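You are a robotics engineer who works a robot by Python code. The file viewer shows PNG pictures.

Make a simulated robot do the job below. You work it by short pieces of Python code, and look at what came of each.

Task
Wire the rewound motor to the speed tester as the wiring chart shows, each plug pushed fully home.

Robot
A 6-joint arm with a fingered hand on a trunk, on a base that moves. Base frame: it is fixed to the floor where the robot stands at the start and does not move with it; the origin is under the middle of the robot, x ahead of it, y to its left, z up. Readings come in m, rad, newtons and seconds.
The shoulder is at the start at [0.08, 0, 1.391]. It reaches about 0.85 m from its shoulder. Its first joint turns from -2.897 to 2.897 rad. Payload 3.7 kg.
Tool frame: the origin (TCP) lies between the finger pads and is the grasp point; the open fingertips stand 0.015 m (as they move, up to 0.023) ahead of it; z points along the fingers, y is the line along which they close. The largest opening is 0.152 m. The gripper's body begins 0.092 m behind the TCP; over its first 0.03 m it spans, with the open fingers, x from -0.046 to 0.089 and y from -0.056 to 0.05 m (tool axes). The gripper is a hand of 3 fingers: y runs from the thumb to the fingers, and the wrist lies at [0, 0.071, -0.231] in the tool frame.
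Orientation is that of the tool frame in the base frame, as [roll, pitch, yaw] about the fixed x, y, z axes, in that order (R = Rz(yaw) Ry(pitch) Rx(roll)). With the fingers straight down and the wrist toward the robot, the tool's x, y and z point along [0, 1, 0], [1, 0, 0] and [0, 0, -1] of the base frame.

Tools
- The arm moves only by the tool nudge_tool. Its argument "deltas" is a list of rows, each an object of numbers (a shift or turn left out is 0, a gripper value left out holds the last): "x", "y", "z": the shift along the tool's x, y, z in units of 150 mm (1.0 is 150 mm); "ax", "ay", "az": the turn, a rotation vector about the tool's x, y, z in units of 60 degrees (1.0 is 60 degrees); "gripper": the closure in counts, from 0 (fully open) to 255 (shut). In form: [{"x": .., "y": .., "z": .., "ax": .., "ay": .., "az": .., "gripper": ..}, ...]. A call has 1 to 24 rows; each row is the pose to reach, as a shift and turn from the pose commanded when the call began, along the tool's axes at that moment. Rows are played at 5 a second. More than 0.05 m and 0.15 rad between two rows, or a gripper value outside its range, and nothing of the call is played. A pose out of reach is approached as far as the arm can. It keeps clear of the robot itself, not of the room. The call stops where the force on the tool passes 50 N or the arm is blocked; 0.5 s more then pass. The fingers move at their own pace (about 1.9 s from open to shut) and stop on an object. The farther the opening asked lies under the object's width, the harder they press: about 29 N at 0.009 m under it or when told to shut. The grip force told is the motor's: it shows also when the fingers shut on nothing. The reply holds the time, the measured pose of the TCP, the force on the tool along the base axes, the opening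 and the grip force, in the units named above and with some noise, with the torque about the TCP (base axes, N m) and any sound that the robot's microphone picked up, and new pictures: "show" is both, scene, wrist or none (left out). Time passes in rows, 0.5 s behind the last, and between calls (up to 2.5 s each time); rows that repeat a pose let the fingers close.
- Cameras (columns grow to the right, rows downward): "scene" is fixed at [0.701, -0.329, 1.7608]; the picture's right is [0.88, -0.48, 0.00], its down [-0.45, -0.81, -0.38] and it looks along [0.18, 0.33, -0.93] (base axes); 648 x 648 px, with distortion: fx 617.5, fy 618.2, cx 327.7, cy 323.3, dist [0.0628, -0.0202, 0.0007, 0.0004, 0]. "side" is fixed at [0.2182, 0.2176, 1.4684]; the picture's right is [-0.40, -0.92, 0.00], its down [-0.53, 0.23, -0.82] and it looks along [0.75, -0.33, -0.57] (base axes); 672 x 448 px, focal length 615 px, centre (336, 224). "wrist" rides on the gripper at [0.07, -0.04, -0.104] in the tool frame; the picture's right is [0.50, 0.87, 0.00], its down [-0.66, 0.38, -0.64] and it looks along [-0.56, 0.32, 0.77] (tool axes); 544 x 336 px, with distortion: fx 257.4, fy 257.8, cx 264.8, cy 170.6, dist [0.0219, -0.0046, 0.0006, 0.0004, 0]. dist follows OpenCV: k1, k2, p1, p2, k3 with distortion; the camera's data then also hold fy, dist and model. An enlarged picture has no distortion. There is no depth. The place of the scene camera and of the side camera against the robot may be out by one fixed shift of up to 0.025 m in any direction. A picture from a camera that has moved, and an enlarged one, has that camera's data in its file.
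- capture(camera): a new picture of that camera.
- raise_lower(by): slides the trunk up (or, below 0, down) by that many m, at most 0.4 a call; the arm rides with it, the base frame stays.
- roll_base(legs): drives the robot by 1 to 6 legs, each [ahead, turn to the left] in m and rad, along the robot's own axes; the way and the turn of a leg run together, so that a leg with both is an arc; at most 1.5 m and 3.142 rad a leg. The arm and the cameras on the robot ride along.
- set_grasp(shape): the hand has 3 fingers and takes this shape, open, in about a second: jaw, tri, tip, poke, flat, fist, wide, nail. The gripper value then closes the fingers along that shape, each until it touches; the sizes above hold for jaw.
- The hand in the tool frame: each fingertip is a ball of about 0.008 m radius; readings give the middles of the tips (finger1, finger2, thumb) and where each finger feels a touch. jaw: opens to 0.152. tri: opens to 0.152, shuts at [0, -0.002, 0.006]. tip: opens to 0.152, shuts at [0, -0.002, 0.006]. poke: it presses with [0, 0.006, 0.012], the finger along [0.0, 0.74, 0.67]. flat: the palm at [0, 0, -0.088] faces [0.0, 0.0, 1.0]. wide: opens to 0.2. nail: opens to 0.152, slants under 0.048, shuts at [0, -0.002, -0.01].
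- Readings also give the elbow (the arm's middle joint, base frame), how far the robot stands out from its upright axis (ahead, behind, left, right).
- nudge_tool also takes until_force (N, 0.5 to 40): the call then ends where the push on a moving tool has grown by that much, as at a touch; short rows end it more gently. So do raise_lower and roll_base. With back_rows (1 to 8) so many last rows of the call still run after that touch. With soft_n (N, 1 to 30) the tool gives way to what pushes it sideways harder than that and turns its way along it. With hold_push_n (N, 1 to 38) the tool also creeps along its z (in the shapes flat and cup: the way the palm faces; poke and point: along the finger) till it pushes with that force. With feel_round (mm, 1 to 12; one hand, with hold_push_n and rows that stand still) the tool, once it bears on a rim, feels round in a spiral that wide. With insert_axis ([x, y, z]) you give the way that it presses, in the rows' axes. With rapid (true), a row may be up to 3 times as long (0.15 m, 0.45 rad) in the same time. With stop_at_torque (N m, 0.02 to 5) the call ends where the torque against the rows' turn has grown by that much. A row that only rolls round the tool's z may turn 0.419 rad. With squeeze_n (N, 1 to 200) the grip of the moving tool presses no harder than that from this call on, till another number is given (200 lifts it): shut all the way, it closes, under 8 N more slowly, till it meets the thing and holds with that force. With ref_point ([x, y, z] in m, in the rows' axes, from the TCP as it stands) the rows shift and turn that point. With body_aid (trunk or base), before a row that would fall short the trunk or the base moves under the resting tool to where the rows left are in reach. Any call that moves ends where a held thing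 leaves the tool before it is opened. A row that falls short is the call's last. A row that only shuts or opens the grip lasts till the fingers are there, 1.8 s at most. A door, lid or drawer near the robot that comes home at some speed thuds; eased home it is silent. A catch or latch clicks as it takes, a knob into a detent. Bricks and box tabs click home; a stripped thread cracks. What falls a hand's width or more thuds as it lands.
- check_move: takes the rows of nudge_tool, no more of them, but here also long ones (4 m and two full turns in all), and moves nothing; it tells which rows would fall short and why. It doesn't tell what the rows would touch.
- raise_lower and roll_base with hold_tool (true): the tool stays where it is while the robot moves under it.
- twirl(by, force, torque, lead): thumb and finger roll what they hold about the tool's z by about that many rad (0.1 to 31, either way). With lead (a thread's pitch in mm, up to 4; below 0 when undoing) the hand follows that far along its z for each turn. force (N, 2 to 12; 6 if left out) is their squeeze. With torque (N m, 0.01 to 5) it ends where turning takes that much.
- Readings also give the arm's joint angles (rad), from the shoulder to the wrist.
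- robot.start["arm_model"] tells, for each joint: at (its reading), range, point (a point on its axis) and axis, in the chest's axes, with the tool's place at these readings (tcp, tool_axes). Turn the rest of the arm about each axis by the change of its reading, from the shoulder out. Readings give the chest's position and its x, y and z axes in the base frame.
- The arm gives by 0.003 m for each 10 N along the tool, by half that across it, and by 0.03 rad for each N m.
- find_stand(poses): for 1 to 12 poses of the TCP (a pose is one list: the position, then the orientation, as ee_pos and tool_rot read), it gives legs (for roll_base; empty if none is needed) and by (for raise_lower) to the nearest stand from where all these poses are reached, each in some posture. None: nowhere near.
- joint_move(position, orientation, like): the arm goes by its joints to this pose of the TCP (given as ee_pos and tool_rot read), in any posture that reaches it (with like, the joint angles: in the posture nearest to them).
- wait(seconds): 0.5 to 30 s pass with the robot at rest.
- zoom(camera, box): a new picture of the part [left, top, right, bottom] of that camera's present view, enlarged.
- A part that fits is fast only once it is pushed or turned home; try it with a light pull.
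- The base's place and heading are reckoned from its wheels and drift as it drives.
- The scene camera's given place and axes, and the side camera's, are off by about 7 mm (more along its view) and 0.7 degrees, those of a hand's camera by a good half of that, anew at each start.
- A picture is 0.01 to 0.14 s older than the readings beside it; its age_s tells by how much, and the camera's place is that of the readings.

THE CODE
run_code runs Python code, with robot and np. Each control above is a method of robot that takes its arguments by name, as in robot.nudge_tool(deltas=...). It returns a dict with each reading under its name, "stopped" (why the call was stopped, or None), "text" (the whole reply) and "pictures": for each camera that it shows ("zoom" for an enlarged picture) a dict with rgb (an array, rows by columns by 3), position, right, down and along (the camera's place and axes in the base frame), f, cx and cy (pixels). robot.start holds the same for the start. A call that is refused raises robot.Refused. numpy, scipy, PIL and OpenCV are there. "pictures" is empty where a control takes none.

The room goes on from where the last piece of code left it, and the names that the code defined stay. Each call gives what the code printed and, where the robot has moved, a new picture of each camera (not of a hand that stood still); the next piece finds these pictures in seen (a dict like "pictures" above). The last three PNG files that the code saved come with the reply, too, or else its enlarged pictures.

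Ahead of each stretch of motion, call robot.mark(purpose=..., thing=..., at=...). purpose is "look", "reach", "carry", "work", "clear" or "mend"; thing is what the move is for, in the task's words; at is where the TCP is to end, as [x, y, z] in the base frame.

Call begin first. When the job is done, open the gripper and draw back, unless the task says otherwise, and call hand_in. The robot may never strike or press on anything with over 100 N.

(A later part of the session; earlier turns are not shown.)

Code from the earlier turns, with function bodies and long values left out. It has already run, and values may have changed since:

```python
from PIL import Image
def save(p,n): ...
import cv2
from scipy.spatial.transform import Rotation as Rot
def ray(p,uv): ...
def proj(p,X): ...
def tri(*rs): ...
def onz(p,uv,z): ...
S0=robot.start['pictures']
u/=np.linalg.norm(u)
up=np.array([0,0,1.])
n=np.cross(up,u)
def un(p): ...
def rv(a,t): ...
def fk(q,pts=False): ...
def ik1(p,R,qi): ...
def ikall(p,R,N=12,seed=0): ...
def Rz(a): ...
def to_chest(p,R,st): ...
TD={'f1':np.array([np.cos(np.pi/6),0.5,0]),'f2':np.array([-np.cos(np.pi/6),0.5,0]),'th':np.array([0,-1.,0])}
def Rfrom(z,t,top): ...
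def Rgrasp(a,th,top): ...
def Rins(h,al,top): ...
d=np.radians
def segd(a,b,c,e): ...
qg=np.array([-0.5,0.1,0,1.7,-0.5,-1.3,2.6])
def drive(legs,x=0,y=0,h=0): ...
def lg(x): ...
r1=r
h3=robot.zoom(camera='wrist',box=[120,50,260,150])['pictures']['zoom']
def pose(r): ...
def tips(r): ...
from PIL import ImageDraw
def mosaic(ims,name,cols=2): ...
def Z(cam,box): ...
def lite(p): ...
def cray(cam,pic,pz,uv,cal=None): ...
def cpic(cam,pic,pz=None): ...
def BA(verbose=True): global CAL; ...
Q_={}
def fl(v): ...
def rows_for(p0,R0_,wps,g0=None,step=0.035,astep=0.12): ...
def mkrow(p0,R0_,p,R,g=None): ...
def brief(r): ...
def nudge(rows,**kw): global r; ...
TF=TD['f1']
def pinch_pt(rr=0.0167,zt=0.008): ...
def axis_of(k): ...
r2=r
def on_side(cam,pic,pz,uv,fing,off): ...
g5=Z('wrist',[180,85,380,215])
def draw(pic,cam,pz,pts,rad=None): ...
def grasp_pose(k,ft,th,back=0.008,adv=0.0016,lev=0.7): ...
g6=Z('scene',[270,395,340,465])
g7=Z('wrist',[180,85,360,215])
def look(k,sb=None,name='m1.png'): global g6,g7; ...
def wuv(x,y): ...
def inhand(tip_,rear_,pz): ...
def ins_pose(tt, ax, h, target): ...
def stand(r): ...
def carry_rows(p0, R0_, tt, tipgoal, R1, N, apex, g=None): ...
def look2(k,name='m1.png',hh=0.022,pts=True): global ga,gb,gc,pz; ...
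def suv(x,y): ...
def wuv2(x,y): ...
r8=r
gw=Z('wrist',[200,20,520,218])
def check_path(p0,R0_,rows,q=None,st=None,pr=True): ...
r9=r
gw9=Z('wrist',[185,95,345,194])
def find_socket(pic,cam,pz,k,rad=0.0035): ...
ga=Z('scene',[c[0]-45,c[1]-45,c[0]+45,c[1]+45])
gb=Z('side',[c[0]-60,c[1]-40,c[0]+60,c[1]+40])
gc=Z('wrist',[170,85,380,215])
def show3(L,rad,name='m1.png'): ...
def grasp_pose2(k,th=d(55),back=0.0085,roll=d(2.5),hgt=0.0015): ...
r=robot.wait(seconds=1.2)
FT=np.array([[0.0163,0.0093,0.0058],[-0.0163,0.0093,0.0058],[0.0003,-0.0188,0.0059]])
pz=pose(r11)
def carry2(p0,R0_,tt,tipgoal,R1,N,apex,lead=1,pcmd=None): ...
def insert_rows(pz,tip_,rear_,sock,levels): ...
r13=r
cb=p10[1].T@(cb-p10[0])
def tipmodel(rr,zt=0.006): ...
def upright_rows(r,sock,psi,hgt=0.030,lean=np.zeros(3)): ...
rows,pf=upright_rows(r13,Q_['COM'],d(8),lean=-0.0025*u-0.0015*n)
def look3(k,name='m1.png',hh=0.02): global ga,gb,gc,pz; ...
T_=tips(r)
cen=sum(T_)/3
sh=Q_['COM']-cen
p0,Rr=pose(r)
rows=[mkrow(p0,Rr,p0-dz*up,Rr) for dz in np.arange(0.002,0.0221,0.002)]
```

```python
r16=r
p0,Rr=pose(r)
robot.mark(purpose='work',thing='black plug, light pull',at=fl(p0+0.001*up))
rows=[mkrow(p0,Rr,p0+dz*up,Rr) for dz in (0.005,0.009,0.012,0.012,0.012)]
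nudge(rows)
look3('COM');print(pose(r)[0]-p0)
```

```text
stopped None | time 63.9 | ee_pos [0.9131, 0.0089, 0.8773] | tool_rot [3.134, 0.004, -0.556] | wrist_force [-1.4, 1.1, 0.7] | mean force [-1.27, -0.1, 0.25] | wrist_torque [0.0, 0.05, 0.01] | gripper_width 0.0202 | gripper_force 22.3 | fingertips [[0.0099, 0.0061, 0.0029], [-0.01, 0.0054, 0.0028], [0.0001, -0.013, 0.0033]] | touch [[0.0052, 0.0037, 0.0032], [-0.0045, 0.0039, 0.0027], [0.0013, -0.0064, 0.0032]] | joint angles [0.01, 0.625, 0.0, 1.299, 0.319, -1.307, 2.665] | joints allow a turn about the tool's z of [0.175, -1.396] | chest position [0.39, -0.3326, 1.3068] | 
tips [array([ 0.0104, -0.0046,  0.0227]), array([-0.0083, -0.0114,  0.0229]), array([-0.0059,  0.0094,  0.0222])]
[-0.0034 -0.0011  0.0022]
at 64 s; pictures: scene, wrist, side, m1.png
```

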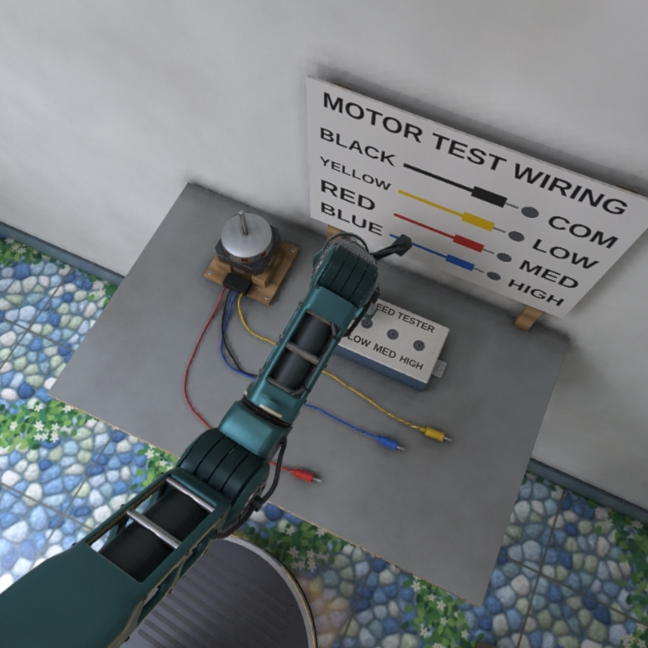

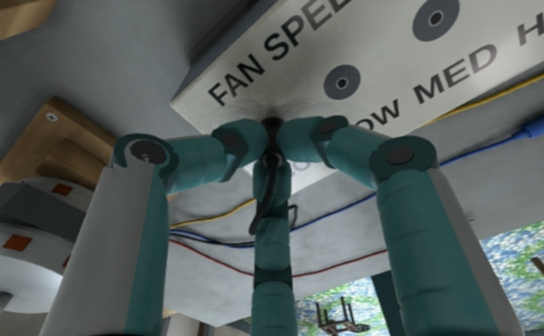

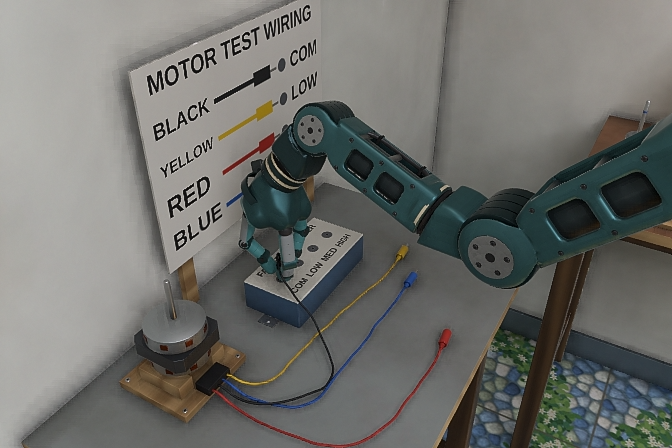

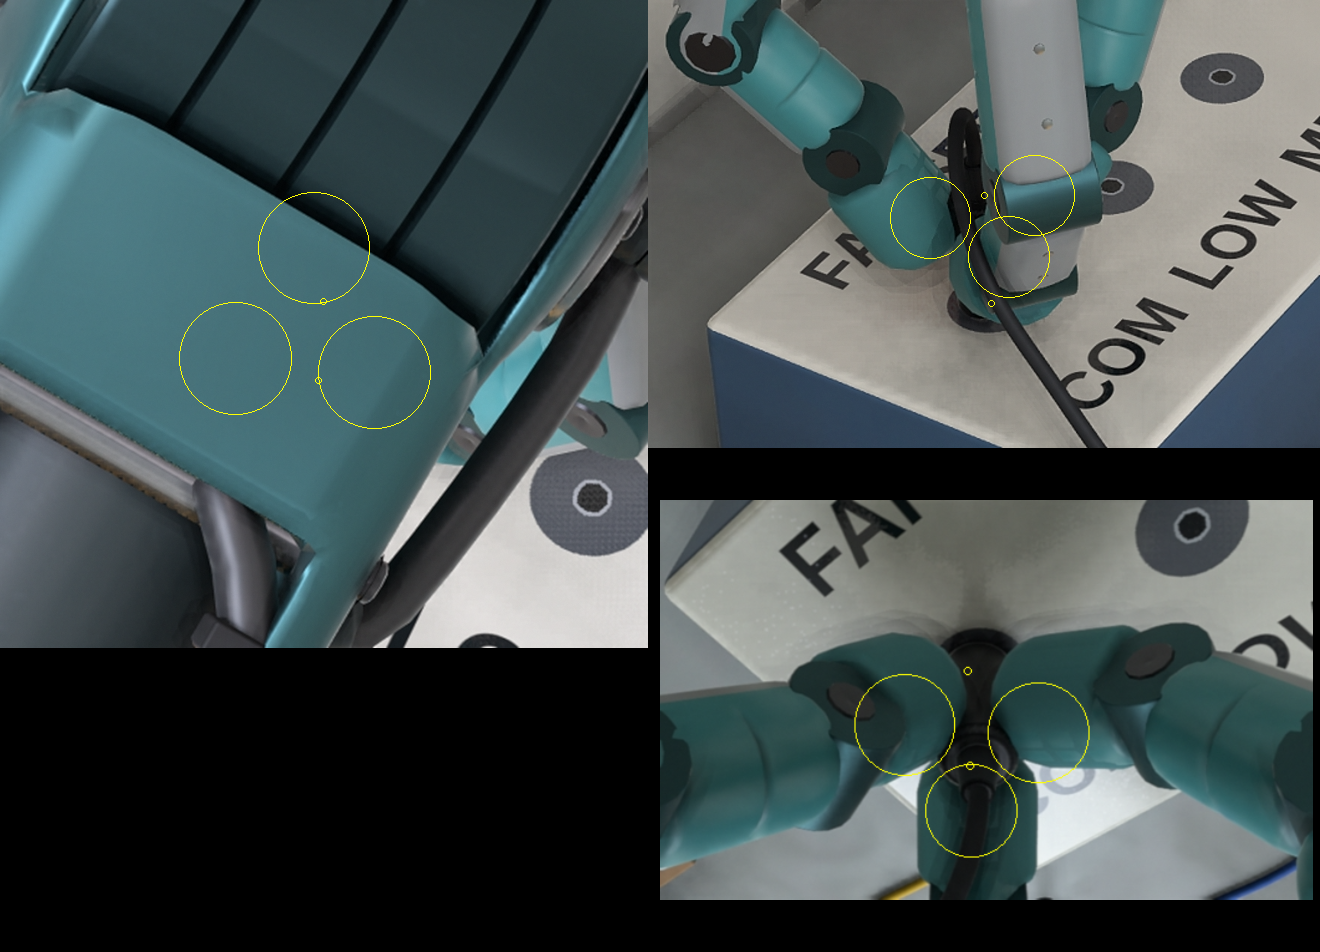

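```python
p0,Rr=pose(r)
rows=[mkrow(p0,Rr,p0+dz*up,Rr) for dz in (0.0015,0.003,0.004,0.005)]
nudge(rows,until_force=3)
look3('COM');print(pose(r)[0]-p0)
```

```text
stopped stopped in row 3: the force on the tool changed by as much as was asked; the commanded pose now lies on the row's line, as far along as the tool got | time 65.1 | ee_pos [0.9134, 0.0092, 0.8778] | tool_rot [3.136, 0.001, -0.559] | wrist_force [-2.4, -1.2, -0.2] | wrist_torque [-0.04, 0.03, 0.0] | gripper_width 0.0193 | gripper_force 22.2 | fingertips [[0.0099, 0.0061, 0.0029], [-0.01, 0.0054, 0.0028], [0.0001, -0.013, 0.0033]] | touch [[0.0057, 0.0034, 0.0029], [-0.0051, 0.0028, 0.0033], [0.0018, -0.0071, 0.0041]] | joint angles [0.01, 0.627, 0.0, 1.299, 0.319, -1.306, 2.665] | joints allow a turn about the tool's z of [0.175, -1.396] | chest position [0.3898, -0.3328, 1.3069] | stopped in row 3 the force on the tool changed by as much as was asked; the commanded pose now lies on the row's line, as far along as the tool got | 
tips [array([ 0.0103, -0.0042,  0.0232]), array([-0.0084, -0.011 ,  0.0234]), array([-0.0059,  0.0099,  0.0227])]
[0.0003 0.0003 0.0005]
at 65 s; pictures: scene, wrist, side, m1.png
```

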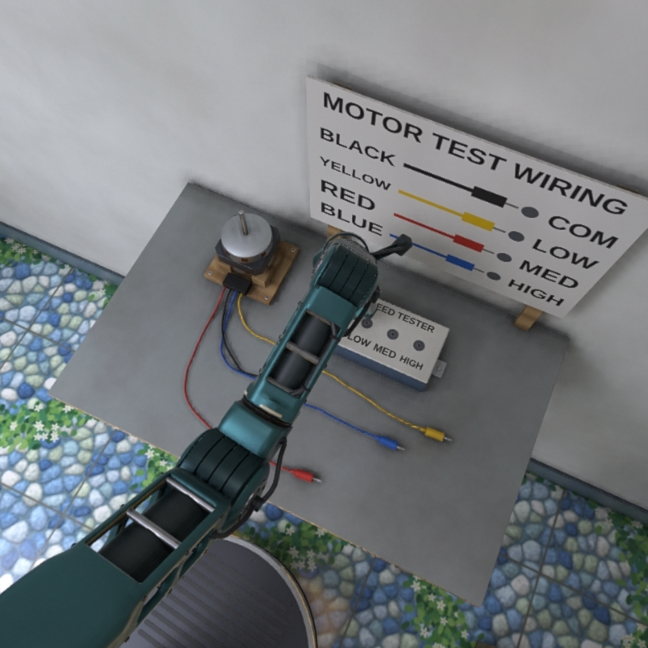

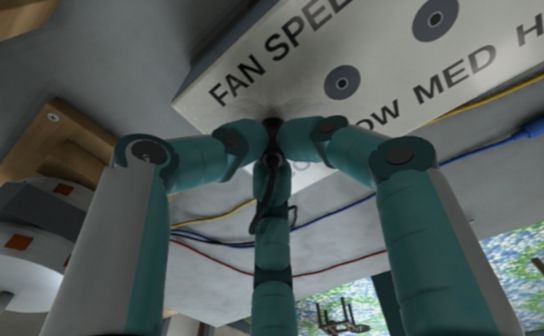

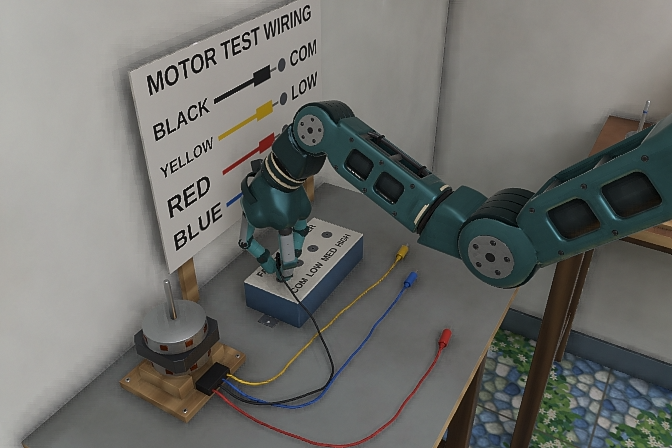

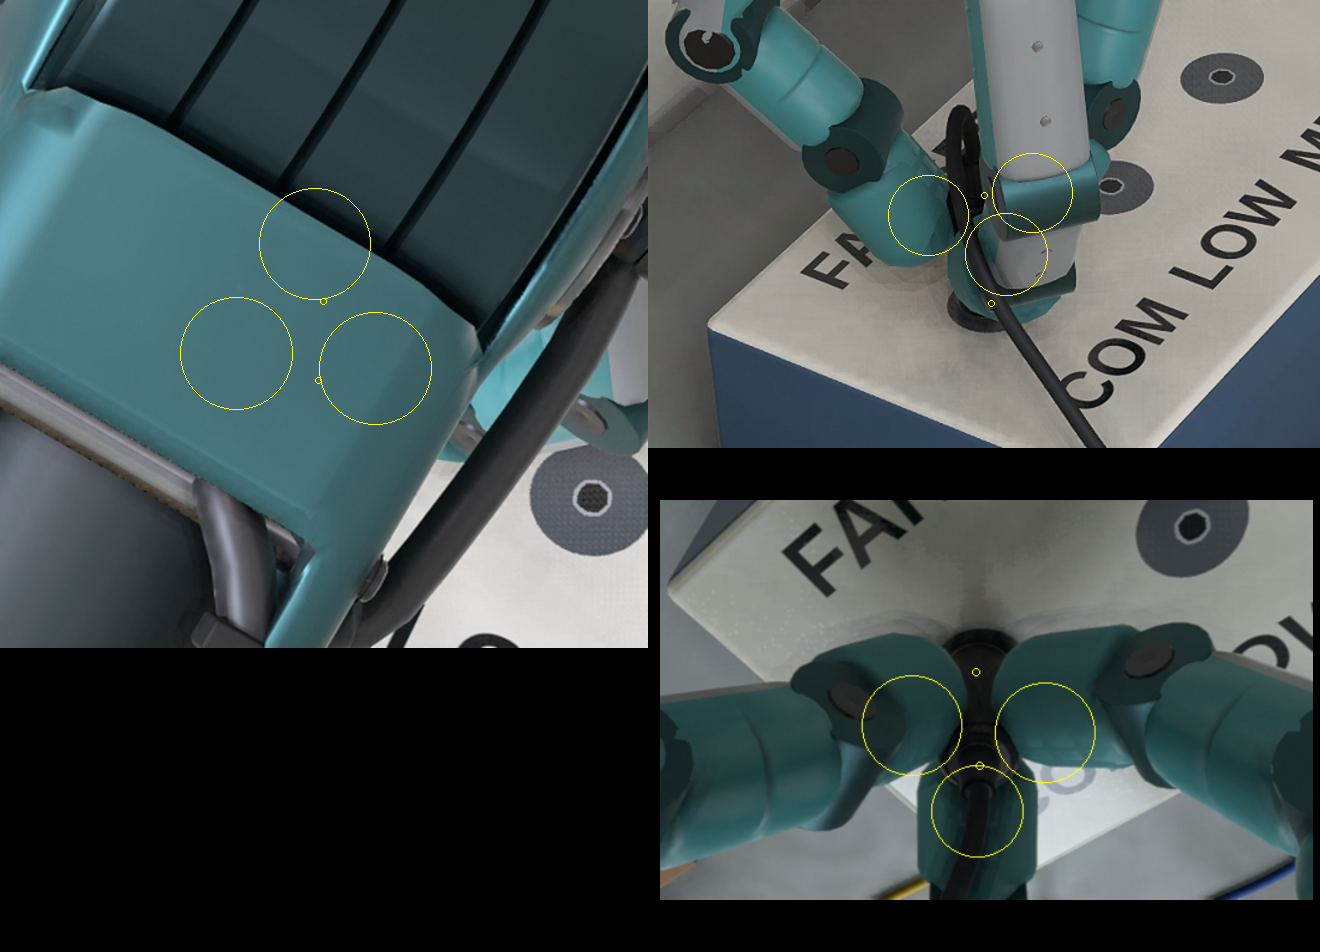

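```python
CAMP=np.array([0.07,-0.04,-0.104])
_p,_R=pose(robot.start);_w=S0['wrist'];CAMR=_R.T@np.c_[_w['right'],_w['down'],_w['along']]
def cam_pose(pic):
    R=np.c_[pic['right'],pic['down'],pic['along']]@np.linalg.inv(CAMR);U,_,Vt=np.linalg.svd(R);R=U@Vt
    return pic['position']-R@CAMP,R
for nm,rr_,pic in [('now',r,gc),('now seen',r,seen['wrist']),('r1',r1,h3),('r2',r2,g5),('r8',r8,gw),('r9',r9,gw9)]:
    a_,b_=cam_pose(pic);p_,R_=pose(rr_);st=stand(rr_);pf_,Rf_=fk(np.array(rr_['joint angles']))
    Rc=np.array(rr_['chest axes']).T
    print(nm,a_-p_,Rot.from_matrix(b_@R_.T).as_rotvec(),'fk',np.array(rr_['chest position'])+Rc@pf_-p_, 'tilt',Rc[:2,2])
gy=Z('scene',[405,405,465,465]);gy2=Z('side',[372,235,432,275])
mosaic([draw(gy,'scene',None,[Q_[k] for k in('yel','yeltip','yelrear')]),draw(gy2,'side',None,[Q_[k] for k in('yel','yeltip','yelrear')])],'m1.png')
```

```text
now [ 0.0022  0.0006 -0.0017] [-0.0013  0.0006  0.0027] fk [0.0037 0.0001 0.0005] tilt [0.0001 0.0001]
now seen [ 0.0022  0.0006 -0.0017] [-0.0013  0.0006  0.0027] fk [0.0037 0.0001 0.0005] tilt [0.0001 0.0001]
r1 [-0.0004  0.0015  0.0004] [-0.0011 -0.0015 -0.0021] fk [-0.0004  0.0005 -0.    ] tilt [-0.0002 -0.0003]
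r2 [-0.0001  0.0009  0.0001] [ 0.0004  0.0005 -0.0004] fk [-0.0013  0.0019  0.0005] tilt [0. 0.]
r8 [0.0011 0.0011 0.0008] [-0.0002 -0.0008  0.0034] fk [ 0.0018 -0.0012  0.0004] tilt [ 0.0002 -0.0002]
r9 [-0.0001  0.0008  0.001 ] [ 0.0011 -0.0017  0.0024] fk [ 0.0016 -0.001   0.0003] tilt [0.     0.0001]
at 65 s; pictures: m1.png
```

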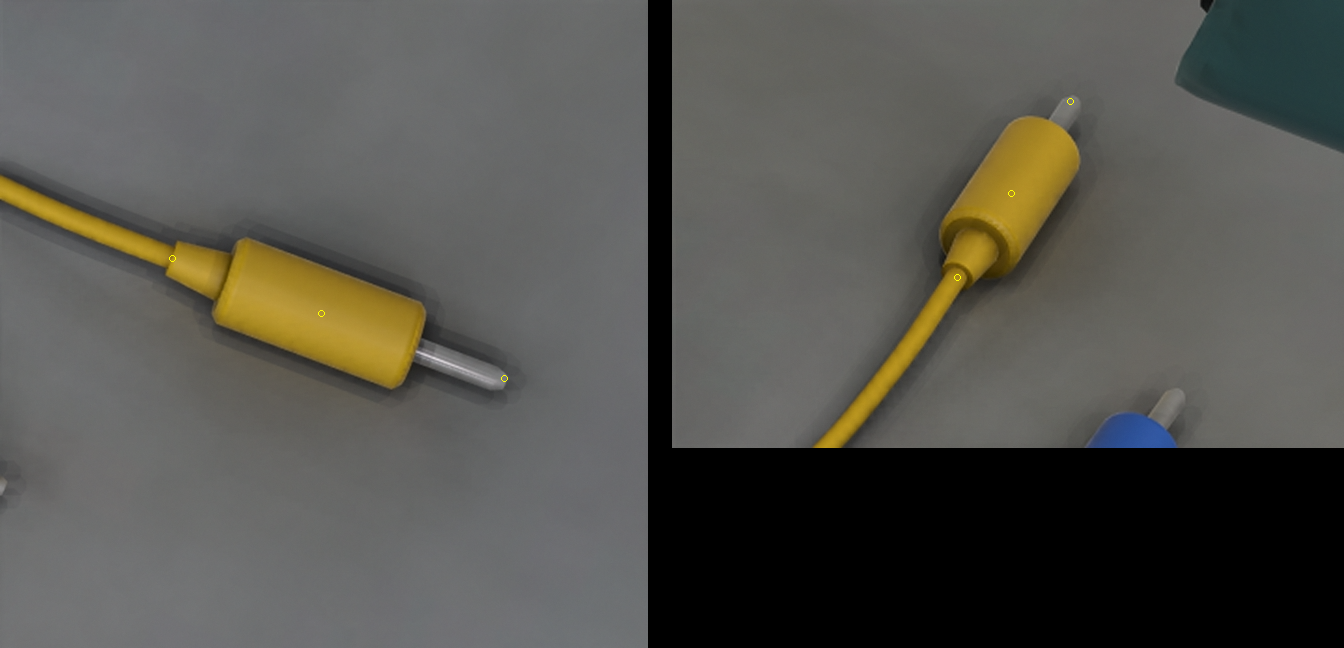

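```python
DB=[]
for rr_,pic in [(r,gc),(r1,h3),(r2,g5),(r8,gw),(r9,gw9),(robot.start,S0['wrist'])]:
    a_,b_=cam_pose(pic);p_,R_=pose(rr_);DB.append(np.r_[b_.T@(p_-a_),Rot.from_matrix(b_.T@R_).as_rotvec()])
print(np.array(DB));BIAS=np.mean(DB[1:],0);print(BIAS)
pose_read=pose
def cpose():
    pic=robot.capture(camera='wrist')['pictures']['wrist'];p,R=cam_pose(pic)
    return p+R@BIAS[:3],R@Rot.from_rotvec(BIAS[3:]).as_matrix()
pz=cpose()
print('thumb joints',on_side('side',gb,pz,suv(708,50),'th',0.0115),on_side('side',gb,pz,suv(842,160),'th',0.0115),'f1',on_side('side',gb,pz,suv(1115,113),'f1',0.0115))
FING=[(0.019,0.006,0.009),(0.034,-0.013,0.011),(0.053,-0.043,0.0135),(0.04,-0.09,0.014)]
def hand_pts(p,R):
    out=[]
    for k in TD:
        for (ra,za_,wa),(rb,zb_,wb) in zip(FING[:-1],FING[1:]):
            for t in np.linspace(0,1,6):
                out.append((p+R@(TD[k]*(ra+(rb-ra)*t)+[0,0,za_+(zb_-za_)*t]),wa+(wb-wa)*t))
    for z in(-0.105,-0.125):out.append((p+R@np.array([0,0,z]),0.045))
    for k in TD:out.append((p+R@(TD[k]*0.035+[0,0,-0.11]),0.022))
    out.append((p+R@cb,0.02))
    return out
TB0=np.array([0.499,0.694,0.79]);TB1=np.array([0.70,0.797,0.853])
def tester_gap(p,R):
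    return min(np.linalg.norm(np.maximum(0,np.maximum(TB0-un(X),un(X)-TB1)))-w for X,w in hand_pts(p,R))
def grasp_pose3(k,yaw=0,th=d(55),back=0.009,hgt=0.0025):
    a0=axis_of(k);a=Rz(yaw)@a0;R=Rgrasp(a,th,'f1');mid=(FT[1]+FT[2])/2
    return Q_[k]-back*a0+hgt*up-R@mid,R,a
print(un(Q_['yel']),un(axis_of('yel')),[un(Q_[k]) for k in('cBL','cBR','botBR')])
for yw in(0,5,10,15,20):
    pg,Rg,a=grasp_pose3('yel',d(yw),back=0.008);print(yw,round(tester_gap(pg,Rg),4),ik1(*to_chest(pg,Rg,stand(r)),qg))
```

```text
[[-0.0015  0.0017 -0.0016  0.0014 -0.0002  0.0027]
 [ 0.0003  0.0008  0.0013  0.0019 -0.0009 -0.0018]
 [ 0.0001  0.0006  0.0007  0.0001  0.0008 -0.0001]
 [ 0.0001  0.0017  0.0004  0.0016  0.0002  0.0032]
 [-0.0009  0.0004  0.0008 -0.0015 -0.0026  0.0008]
 [-0.0009  0.0002 -0.0005  0.      0.      0.    ]]
[-0.0003  0.0007  0.0006  0.0004 -0.0005  0.0004]
thumb joints (np.float64(0.0504), np.float64(-0.0431)) (np.float64(0.0255), np.float64(-0.0192)) f1 (np.float64(0.0257), np.float64(-0.0154))
[0.7408 0.6428 0.8063] [0.9954 0.0957 0.    ] [array([0.5003, 0.6935, 0.8511]), array([0.6982, 0.697 , 0.8501]), array([0.6987, 0.6974, 0.8005])]
0 -0.0023 (array([ 0.0759,  0.2191,  0.    ,  1.4833, -0.3411, -0.9797,  2.1331]), np.float64(3.7185073492201044e-08))
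5 0.0025 (array([ 0.1027,  0.182 ,  0.    ,  1.5347, -0.2484, -0.9606,  1.9971]), np.float64(2.2791593783630995e-08))
10 0.0077 (array([ 0.134 ,  0.1491,  0.    ,  1.5789, -0.1474, -0.9486,  1.8534]), np.float64(2.5718655922884942e-08))
15 0.013 (array([ 0.1699,  0.1208,  0.    ,  1.6158, -0.0398, -0.9458,  1.7033]), np.float64(3.9216786863299644e-14))
20 0.0186 (array([ 0.21  ,  0.0974,  0.    ,  1.6455,  0.0715, -0.9542,  1.549 ]), np.float64(4.418601591566019e-12))
at 65 s; pictures: none, as the robot has not moved
```

```python
from scipy.interpolate import CubicSpline
def leave_to(k_next,yaw,back,side=0.0,hov=0.017,N=13):
    p0,Rr=cpose();pg,Rg,a=grasp_pose3(k_next,yaw,back=back);pe=pg+hov*up
    rvv=Rot.from_matrix(Rr.T@Rg).as_rotvec();tdir=Rr@TF
    path=[(p0,Rr,215),(p0,Rr,202),(p0+0.008*up+0.001*tdir,Rr,200),(p0+0.024*up+0.006*tdir,Rr,200)]
    b0=p0+0.024*up+0.006*tdir;b1=b0+0.06*up+0.03*tdir;b2=pe+0.12*up-0.02*n*side;b3=pe
    for i in range(1,N+1):
        s=i/N;s=s*(1.25-0.25*s*s)
        X=(1-s)**3*b0+3*s*(1-s)**2*b1+3*s*s*(1-s)*b2+s**3*b3
        w=np.clip((i-1)/(N-3),0,1)
        path.append((X,Rr@Rot.from_rotvec(rvv*w).as_matrix(),200 if i<3 else (210 if i<4 else 220)))
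    return [mkrow(p0,Rr,p,R,g) for p,R,g in path],path,pg
rows,path,pg=leave_to('yel',d(8),0.008,side=1)
print([round(tester_gap(p,R),3) for p,R,g in path]);print([un(p).round(3) for p,R,g in path])
mx=check_path(*path[0][:2],rows)
ck=robot.check_move(deltas=rows)['text'];print(ck)
if mx<0.835 and 'every row is in reach' in ck and min(tester_gap(p,R) for p,R,g in path)>0.004:
    robot.mark(purpose='reach',thing='yellow plug',at=fl(pg))
    nudge(rows)
    def tipsc(r,pz): return [pz[0]+pz[1]@np.array(t) for t in r['fingertips']]
    def look(k,name='m1.png'):
        global g6,g7,pz
        pz=cpose();c=proj(cpic('scene',S0['scene']),Q_[k])
        g6=Z('scene',[c[0]-42,c[1]-38,c[0]+28,c[1]+32]);g7=Z('wrist',[180,85,360,215])
        T_=tipsc(r,pz);pts=T_+[Q_[k+x] for x in('','tip','rear')];rad=[0.008]*3+[0]*3
        mosaic([draw(g6,'scene',pz,pts,rad),cv2.resize(draw(g7,'wrist',pz,pts,rad),None,fx=1.5,fy=1.5)],name)
        a=axis_of(k);s_=np.cross(a,up)
        for t in T_: v=t-Q_[k];print('tip',round(v@a,4),round(v@s_,4),round(v[2],4))
        for t in r.get('touch',[]) or []:
            if t: v=pz[0]+pz[1]@np.array(t)-Q_[k];print('touch',round(v@a,4),round(v@s_,4),round(v[2],4))
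    look('yel')
    gs=Z('side',[250,245,340,305]);gs2=Z('scene',[312,275,372,335])
    mosaic([draw(gs,'side',None,[Q_['COM'],Q_['COM']+0.036*up]),draw(gs2,'scene',None,[Q_['COM'],Q_['COM']+0.036*up])],'m2.png')
```

```text
[np.float64(0.007), np.float64(0.007), np.float64(0.015), np.float64(0.031), np.float64(0.047), np.float64(0.058), np.float64(0.064), np.float64(0.067), np.float64(0.067), np.float64(0.061), np.float64(0.054), np.float64(0.047), np.float64(0.038), np.float64(0.027), np.float64(0.014), np.float64(0.007), np.float64(0.006)]
[array([0.532, 0.745, 0.876]), array([0.532, 0.745, 0.876]), array([0.533, 0.744, 0.884]), array([0.538, 0.744, 0.9  ]), array([0.55 , 0.74 , 0.915]), array([0.568, 0.731, 0.927]), array([0.59 , 0.718, 0.934]), array([0.613, 0.704, 0.938]), array([0.638, 0.689, 0.937]), array([0.661, 0.675, 0.932]), array([0.682, 0.663, 0.924]), array([0.699, 0.653, 0.913]), array([0.713, 0.646, 0.899]), array([0.723, 0.642, 0.884]), array([0.729, 0.64 , 0.867]), array([0.732, 0.64 , 0.852]), array([0.733, 0.642, 0.837])]
0 [0.5319 0.7445 0.8756] [ 0.01  0.62  0.    1.3   0.32 -1.3   2.67] 0.0 cam [0.5922 0.8226 0.9972]
3 [0.5378 0.7437 0.8996] [ 0.02  0.64  0.    1.36  0.32 -1.38  2.68] 0.0 cam [0.5982 0.8217 1.0212]
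6 [0.5895 0.7183 0.9344] [ 0.05  0.61  0.    1.56  0.22 -1.56  2.54] 0.0 cam [0.6199 0.7982 1.0655]
9 [0.6608 0.6753 0.9324] [ 0.1   0.46  0.    1.77  0.08 -1.6   2.25] 0.0 cam [0.6442 0.7539 1.0668]
12 [0.7129 0.6459 0.899 ] [ 0.13  0.27  0.    1.82 -0.06 -1.38  1.98] 0.0 cam [0.6508 0.7183 1.0232]
15 [0.7325 0.6402 0.8515] [ 0.12  0.16  0.    1.68 -0.18 -1.07  1.89] 0.0 cam [0.6429 0.7061 0.9617]
16 [0.7333 0.6421 0.8368] [ 0.12  0.16  0.    1.62 -0.18 -1.01  1.9 ] 0.0 cam [0.6437 0.7079 0.947 ]
max cam n 0.823
every row is in reach
fingertips at the last pose, as now bent (base frame): [[0.959, -0.22, 0.845], [0.946, -0.22, 0.831], [0.958, -0.206, 0.83]]
stopped None | time 70.3 | ee_pos [0.9517, -0.2142, 0.8367] | tool_rot [2.524, -0.785, 0.078] | wrist_force [0.0, 0.2, -0.1] | wrist_torque [0.01, 0.0, 0.02] | gripper_width 0.0198 | gripper_force 0.0 | fingertips [[0.0161, 0.0088, 0.0063], [-0.0154, 0.0093, 0.0063], [0.0004, -0.0178, 0.006]] | joint angles [0.124, 0.173, 0.0, 1.618, -0.18, -1.021, 1.899] | joints allow a turn about the tool's z of [0.698, -5.411] | chest position [0.3897, -0.3329, 1.3068] | 
tip 0.0101 -0.0028 0.0413
tip -0.0031 0.0154 0.0192
tip -0.0076 -0.0156 0.0195
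at 70 s; pictures: scene, wrist, side, m1.png, m2.png
```

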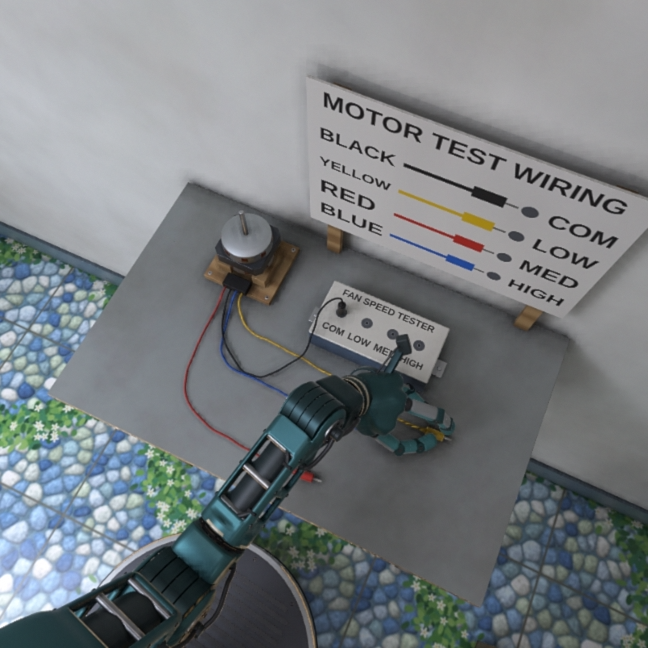

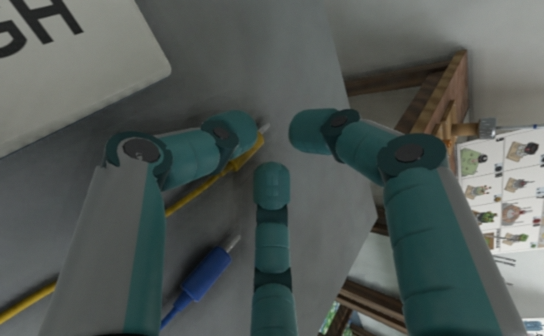

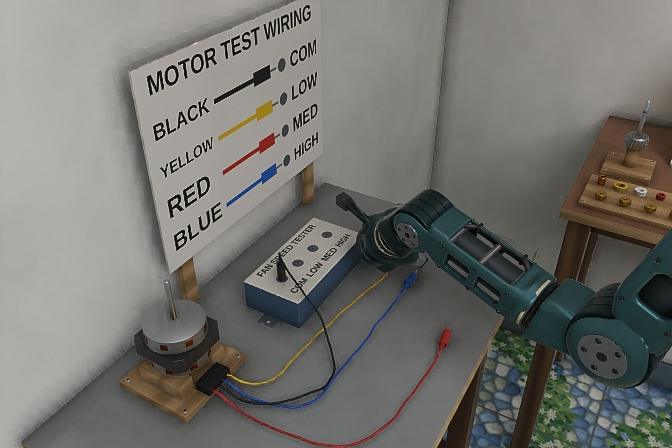

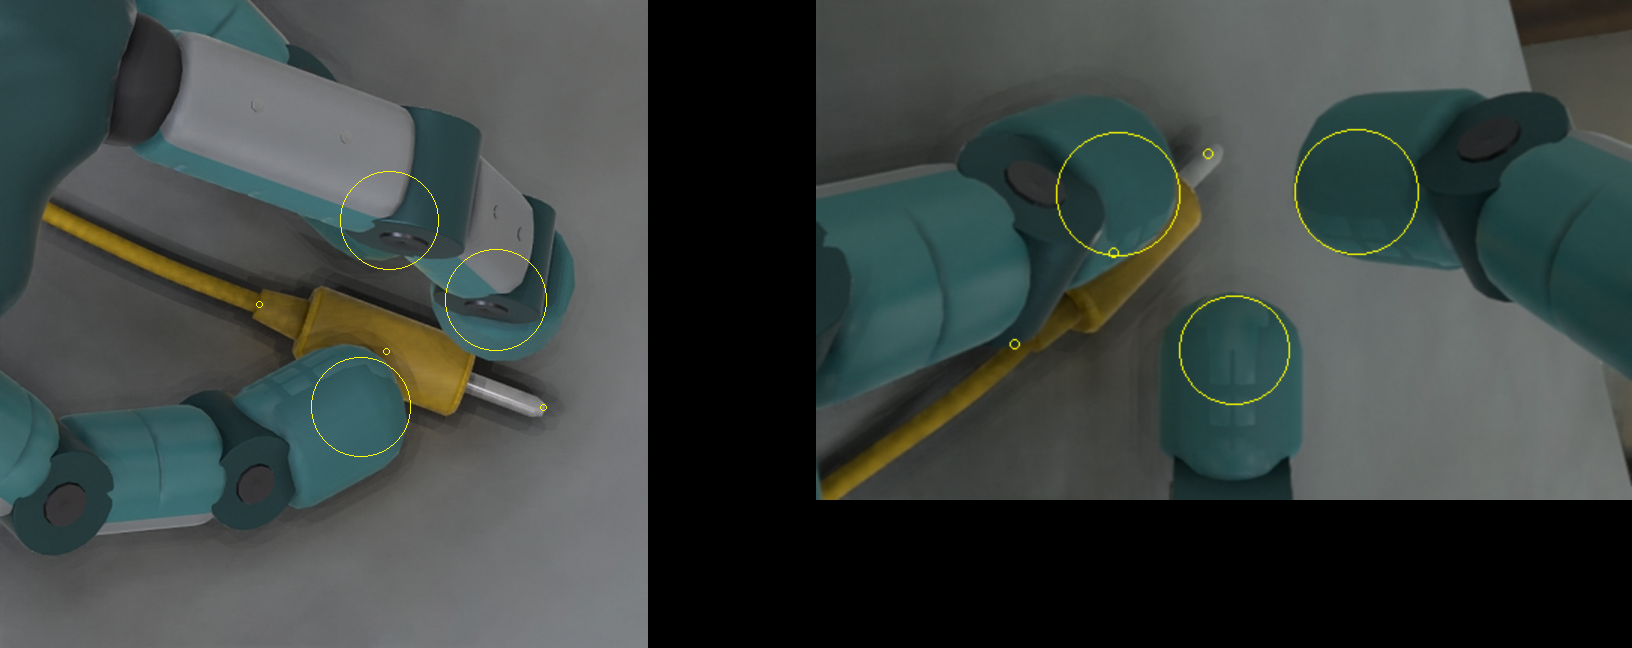

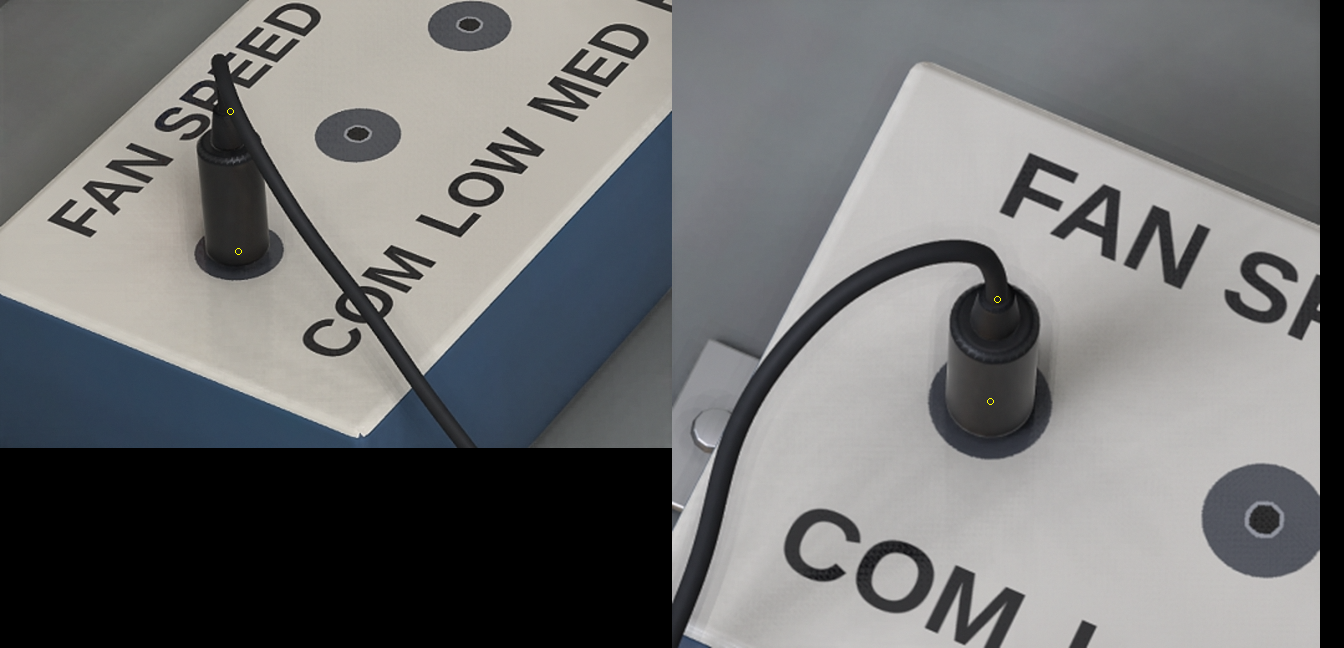

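```python
def ring(im,c,X,rad,col):
    D=ImageDraw.Draw(im)
    for t in np.linspace(0,2*np.pi,48,endpoint=False):
        x,y=proj(c,X+rad*np.array([np.cos(t),np.sin(t),0]));D.point([x,y],fill=col);D.point([x+1,y],fill=col)
def seat(k,name='m2.png',gain=1.8):
    ims=[]
    for cam,w,h in(('side',54,36),('scene',36,36)):
        c=proj(cpic(cam,S0[cam]),Q_[k]+0.016*up);g=Z(cam,[c[0]-w/2,c[1]-h/2,c[0]+w/2,c[1]+h/2])
        im=Image.fromarray((255*(g['rgb']/255.)**(1/gain)).astype(np.uint8));cc=cpic(cam,g)
        ring(im,cc,Q_[k],0.009,(0,255,0));ring(im,cc,Q_[k]+0.001*up,0.0065,(255,0,255));ring(im,cc,Q_[k]+0.027*up,0.0065,(255,0,255));ring(im,cc,Q_[k]+0.036*up,0.0026,(255,0,255))
        ims.append(np.array(im))
    mosaic(ims,name)
seat('COM')
```

```text
at 70 s; pictures: m2.png
```

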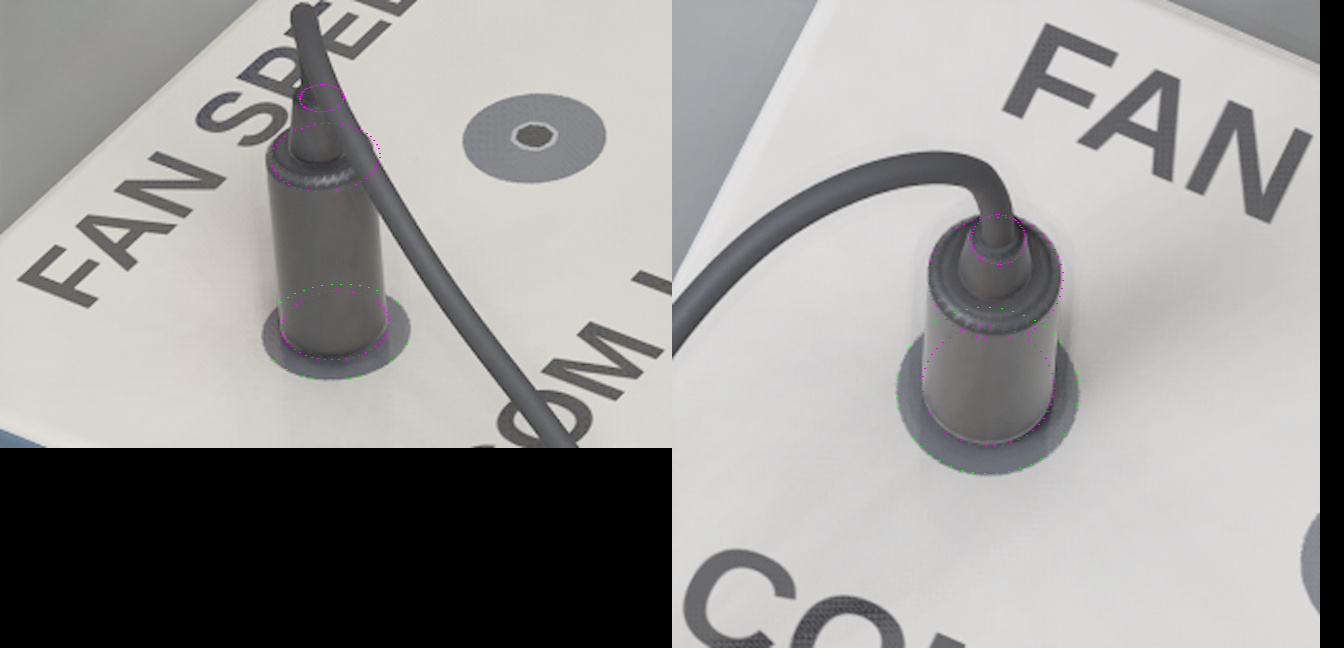

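```python
def touch_down(k,back,ds=0.0):
    p0,Rr=cpose();T_=tipsc(r,(p0,Rr));mid=(T_[1]+T_[2])/2;a=axis_of(k);s_=np.cross(a,up)
    goal=Q_[k]-back*a+ds*s_+0.0025*up;pg=p0+goal-mid
    rows=rows_for(p0,Rr,[(pg+0.009*up,Rr,None,2),(pg-0.007*up,Rr,None,7)])
    nudge(rows,until_force=7);look(k)
touch_down('yel',0.0078,0.001)
```

```text
stopped stopped in row 9: the force on the tool changed by as much as was asked; the commanded pose now lies on the row's line, as far along as the tool got | time 72.8 | ee_pos [0.9495, -0.213, 0.8205] | tool_rot [2.526, -0.791, 0.076] | wrist_force [0.3, 0.0, 2.9] | wrist_torque [0.03, -0.02, 0.01] | gripper_width 0.0206 | gripper_force 0.1 | fingertips [[0.0161, 0.0088, 0.0063], [-0.0154, 0.0093, 0.0063], [0.0004, -0.0178, 0.006]] | touch [None, None, [-0.005, -0.0197, 0.0156]] | joint angles [0.117, 0.166, 0.0, 1.562, -0.195, -0.955, 1.92] | joints allow a turn about the tool's z of [0.698, -5.411] | chest position [0.3886, -0.3327, 1.3067] | stopped in row 9 the force on the tool changed by as much as was asked; the commanded pose now lies on the row's line, as far along as the tool got | 
tip 0.007 -0.0026 0.025
tip -0.0061 0.0154 0.0028
tip -0.0105 -0.0156 0.0032
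touch -0.0058 -0.0152 -0.0069
at 73 s; pictures: scene, wrist, side, m1.png
```

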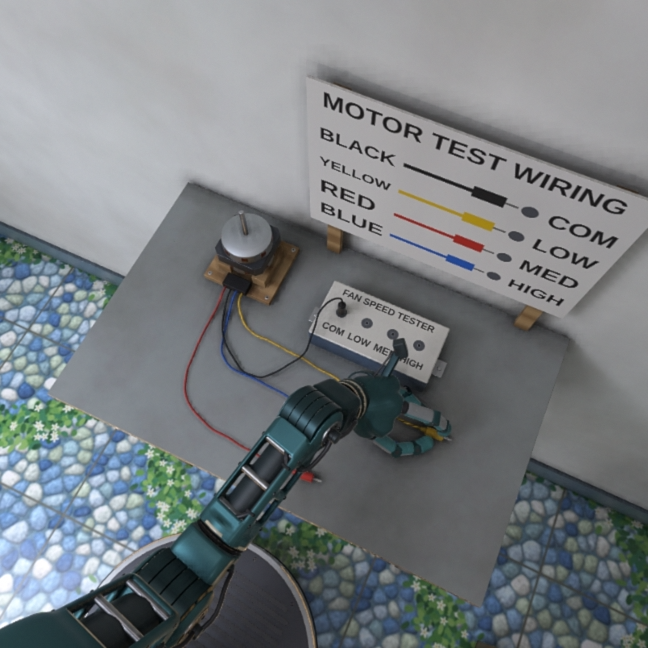

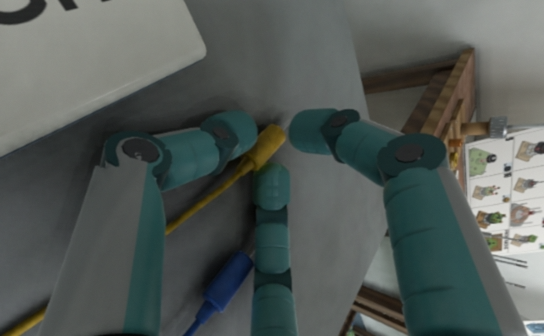

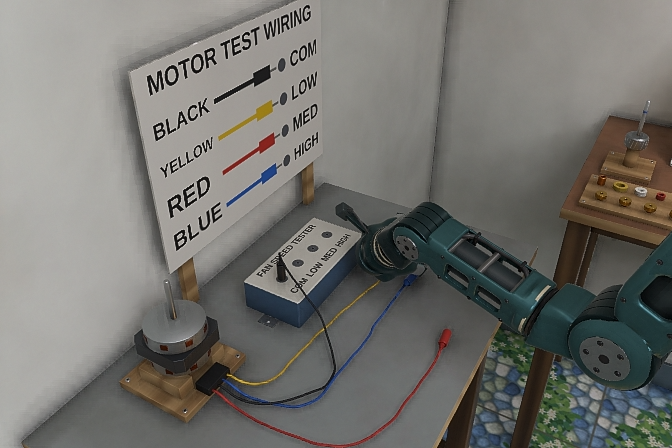

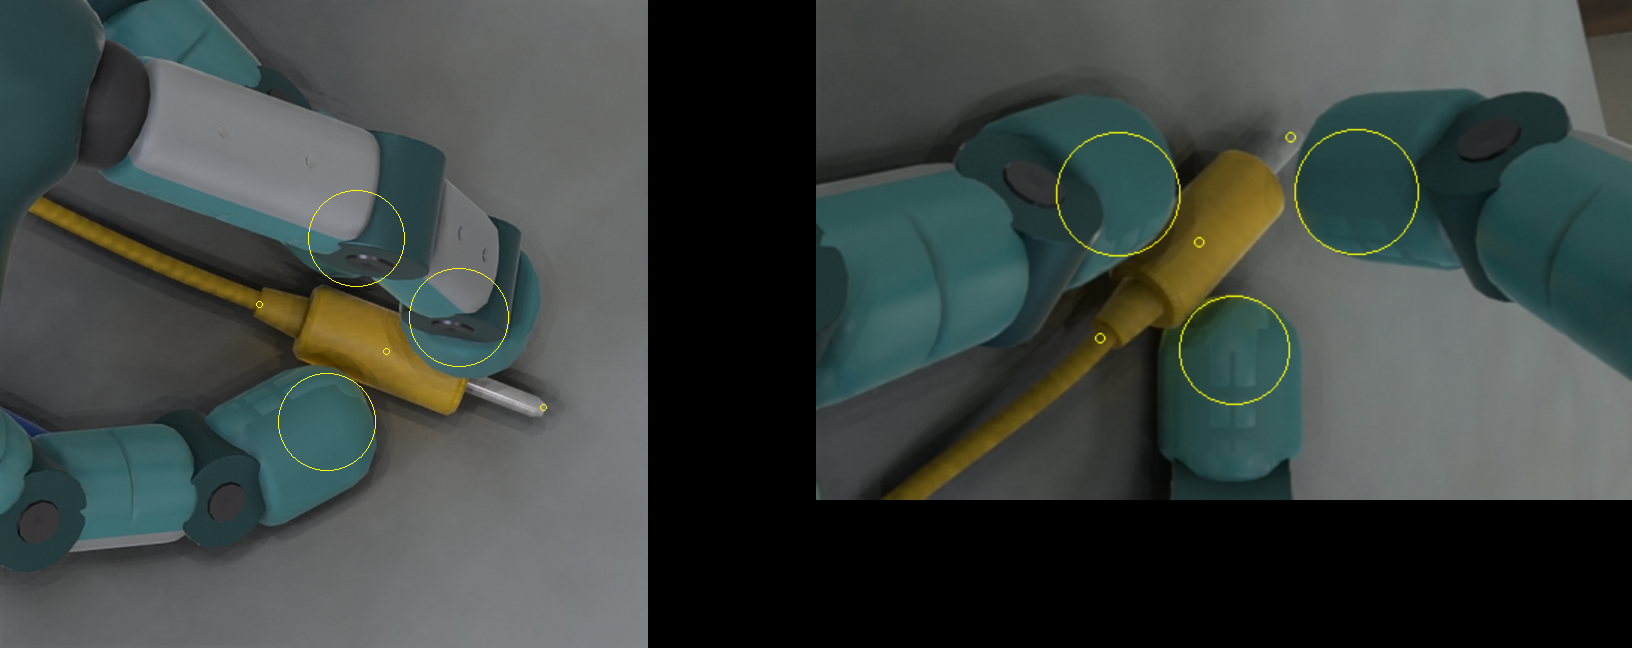

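```python
def pinch(k):
    global PC
    p0,Rr=cpose()
    rows=[mkrow(p0,Rr,p0-dz*up,Rr,g) for dz,g in [(0.0025,220),(0.0038,226),(0.0048,232),(0.0055,238),(0.0055,238)]]
    nudge(rows,squeeze_n=9);PC=(p0-0.0055*up,Rr);look(k)
pinch('yel')
```

```text
stopped None | time 74.2 | ee_pos [0.9499, -0.2122, 0.8167] | tool_rot [2.525, -0.792, 0.079] | wrist_force [-1.4, -0.1, 7.8] | wrist_torque [0.06, 0.13, 0.05] | gripper_width 0.0156 | gripper_force 9.1 | fingertips [[0.0023, 0.0021, -0.0003], [-0.012, 0.0076, 0.0052], [-0.0004, -0.0143, 0.0036]] | touch [[-0.0014, 0.0015, 0.0079], [-0.0092, 0.002, 0.0047], [-0.0048, -0.0103, 0.0077]] | joint angles [0.119, 0.164, 0.0, 1.55, -0.194, -0.939, 1.918] | joints allow a turn about the tool's z of [0.698, -5.411] | chest position [0.387, -0.3348, 1.3058] | 
tip -0.0073 0.0008 0.0136
tip -0.0067 0.0127 0.0025
tip -0.0119 -0.0116 0.0028
touch -0.0025 0.0014 0.006
touch -0.0081 0.0066 0.0025
touch -0.0088 -0.0064 -0.0011
at 74 s; pictures: scene, wrist, side, m1.png
```

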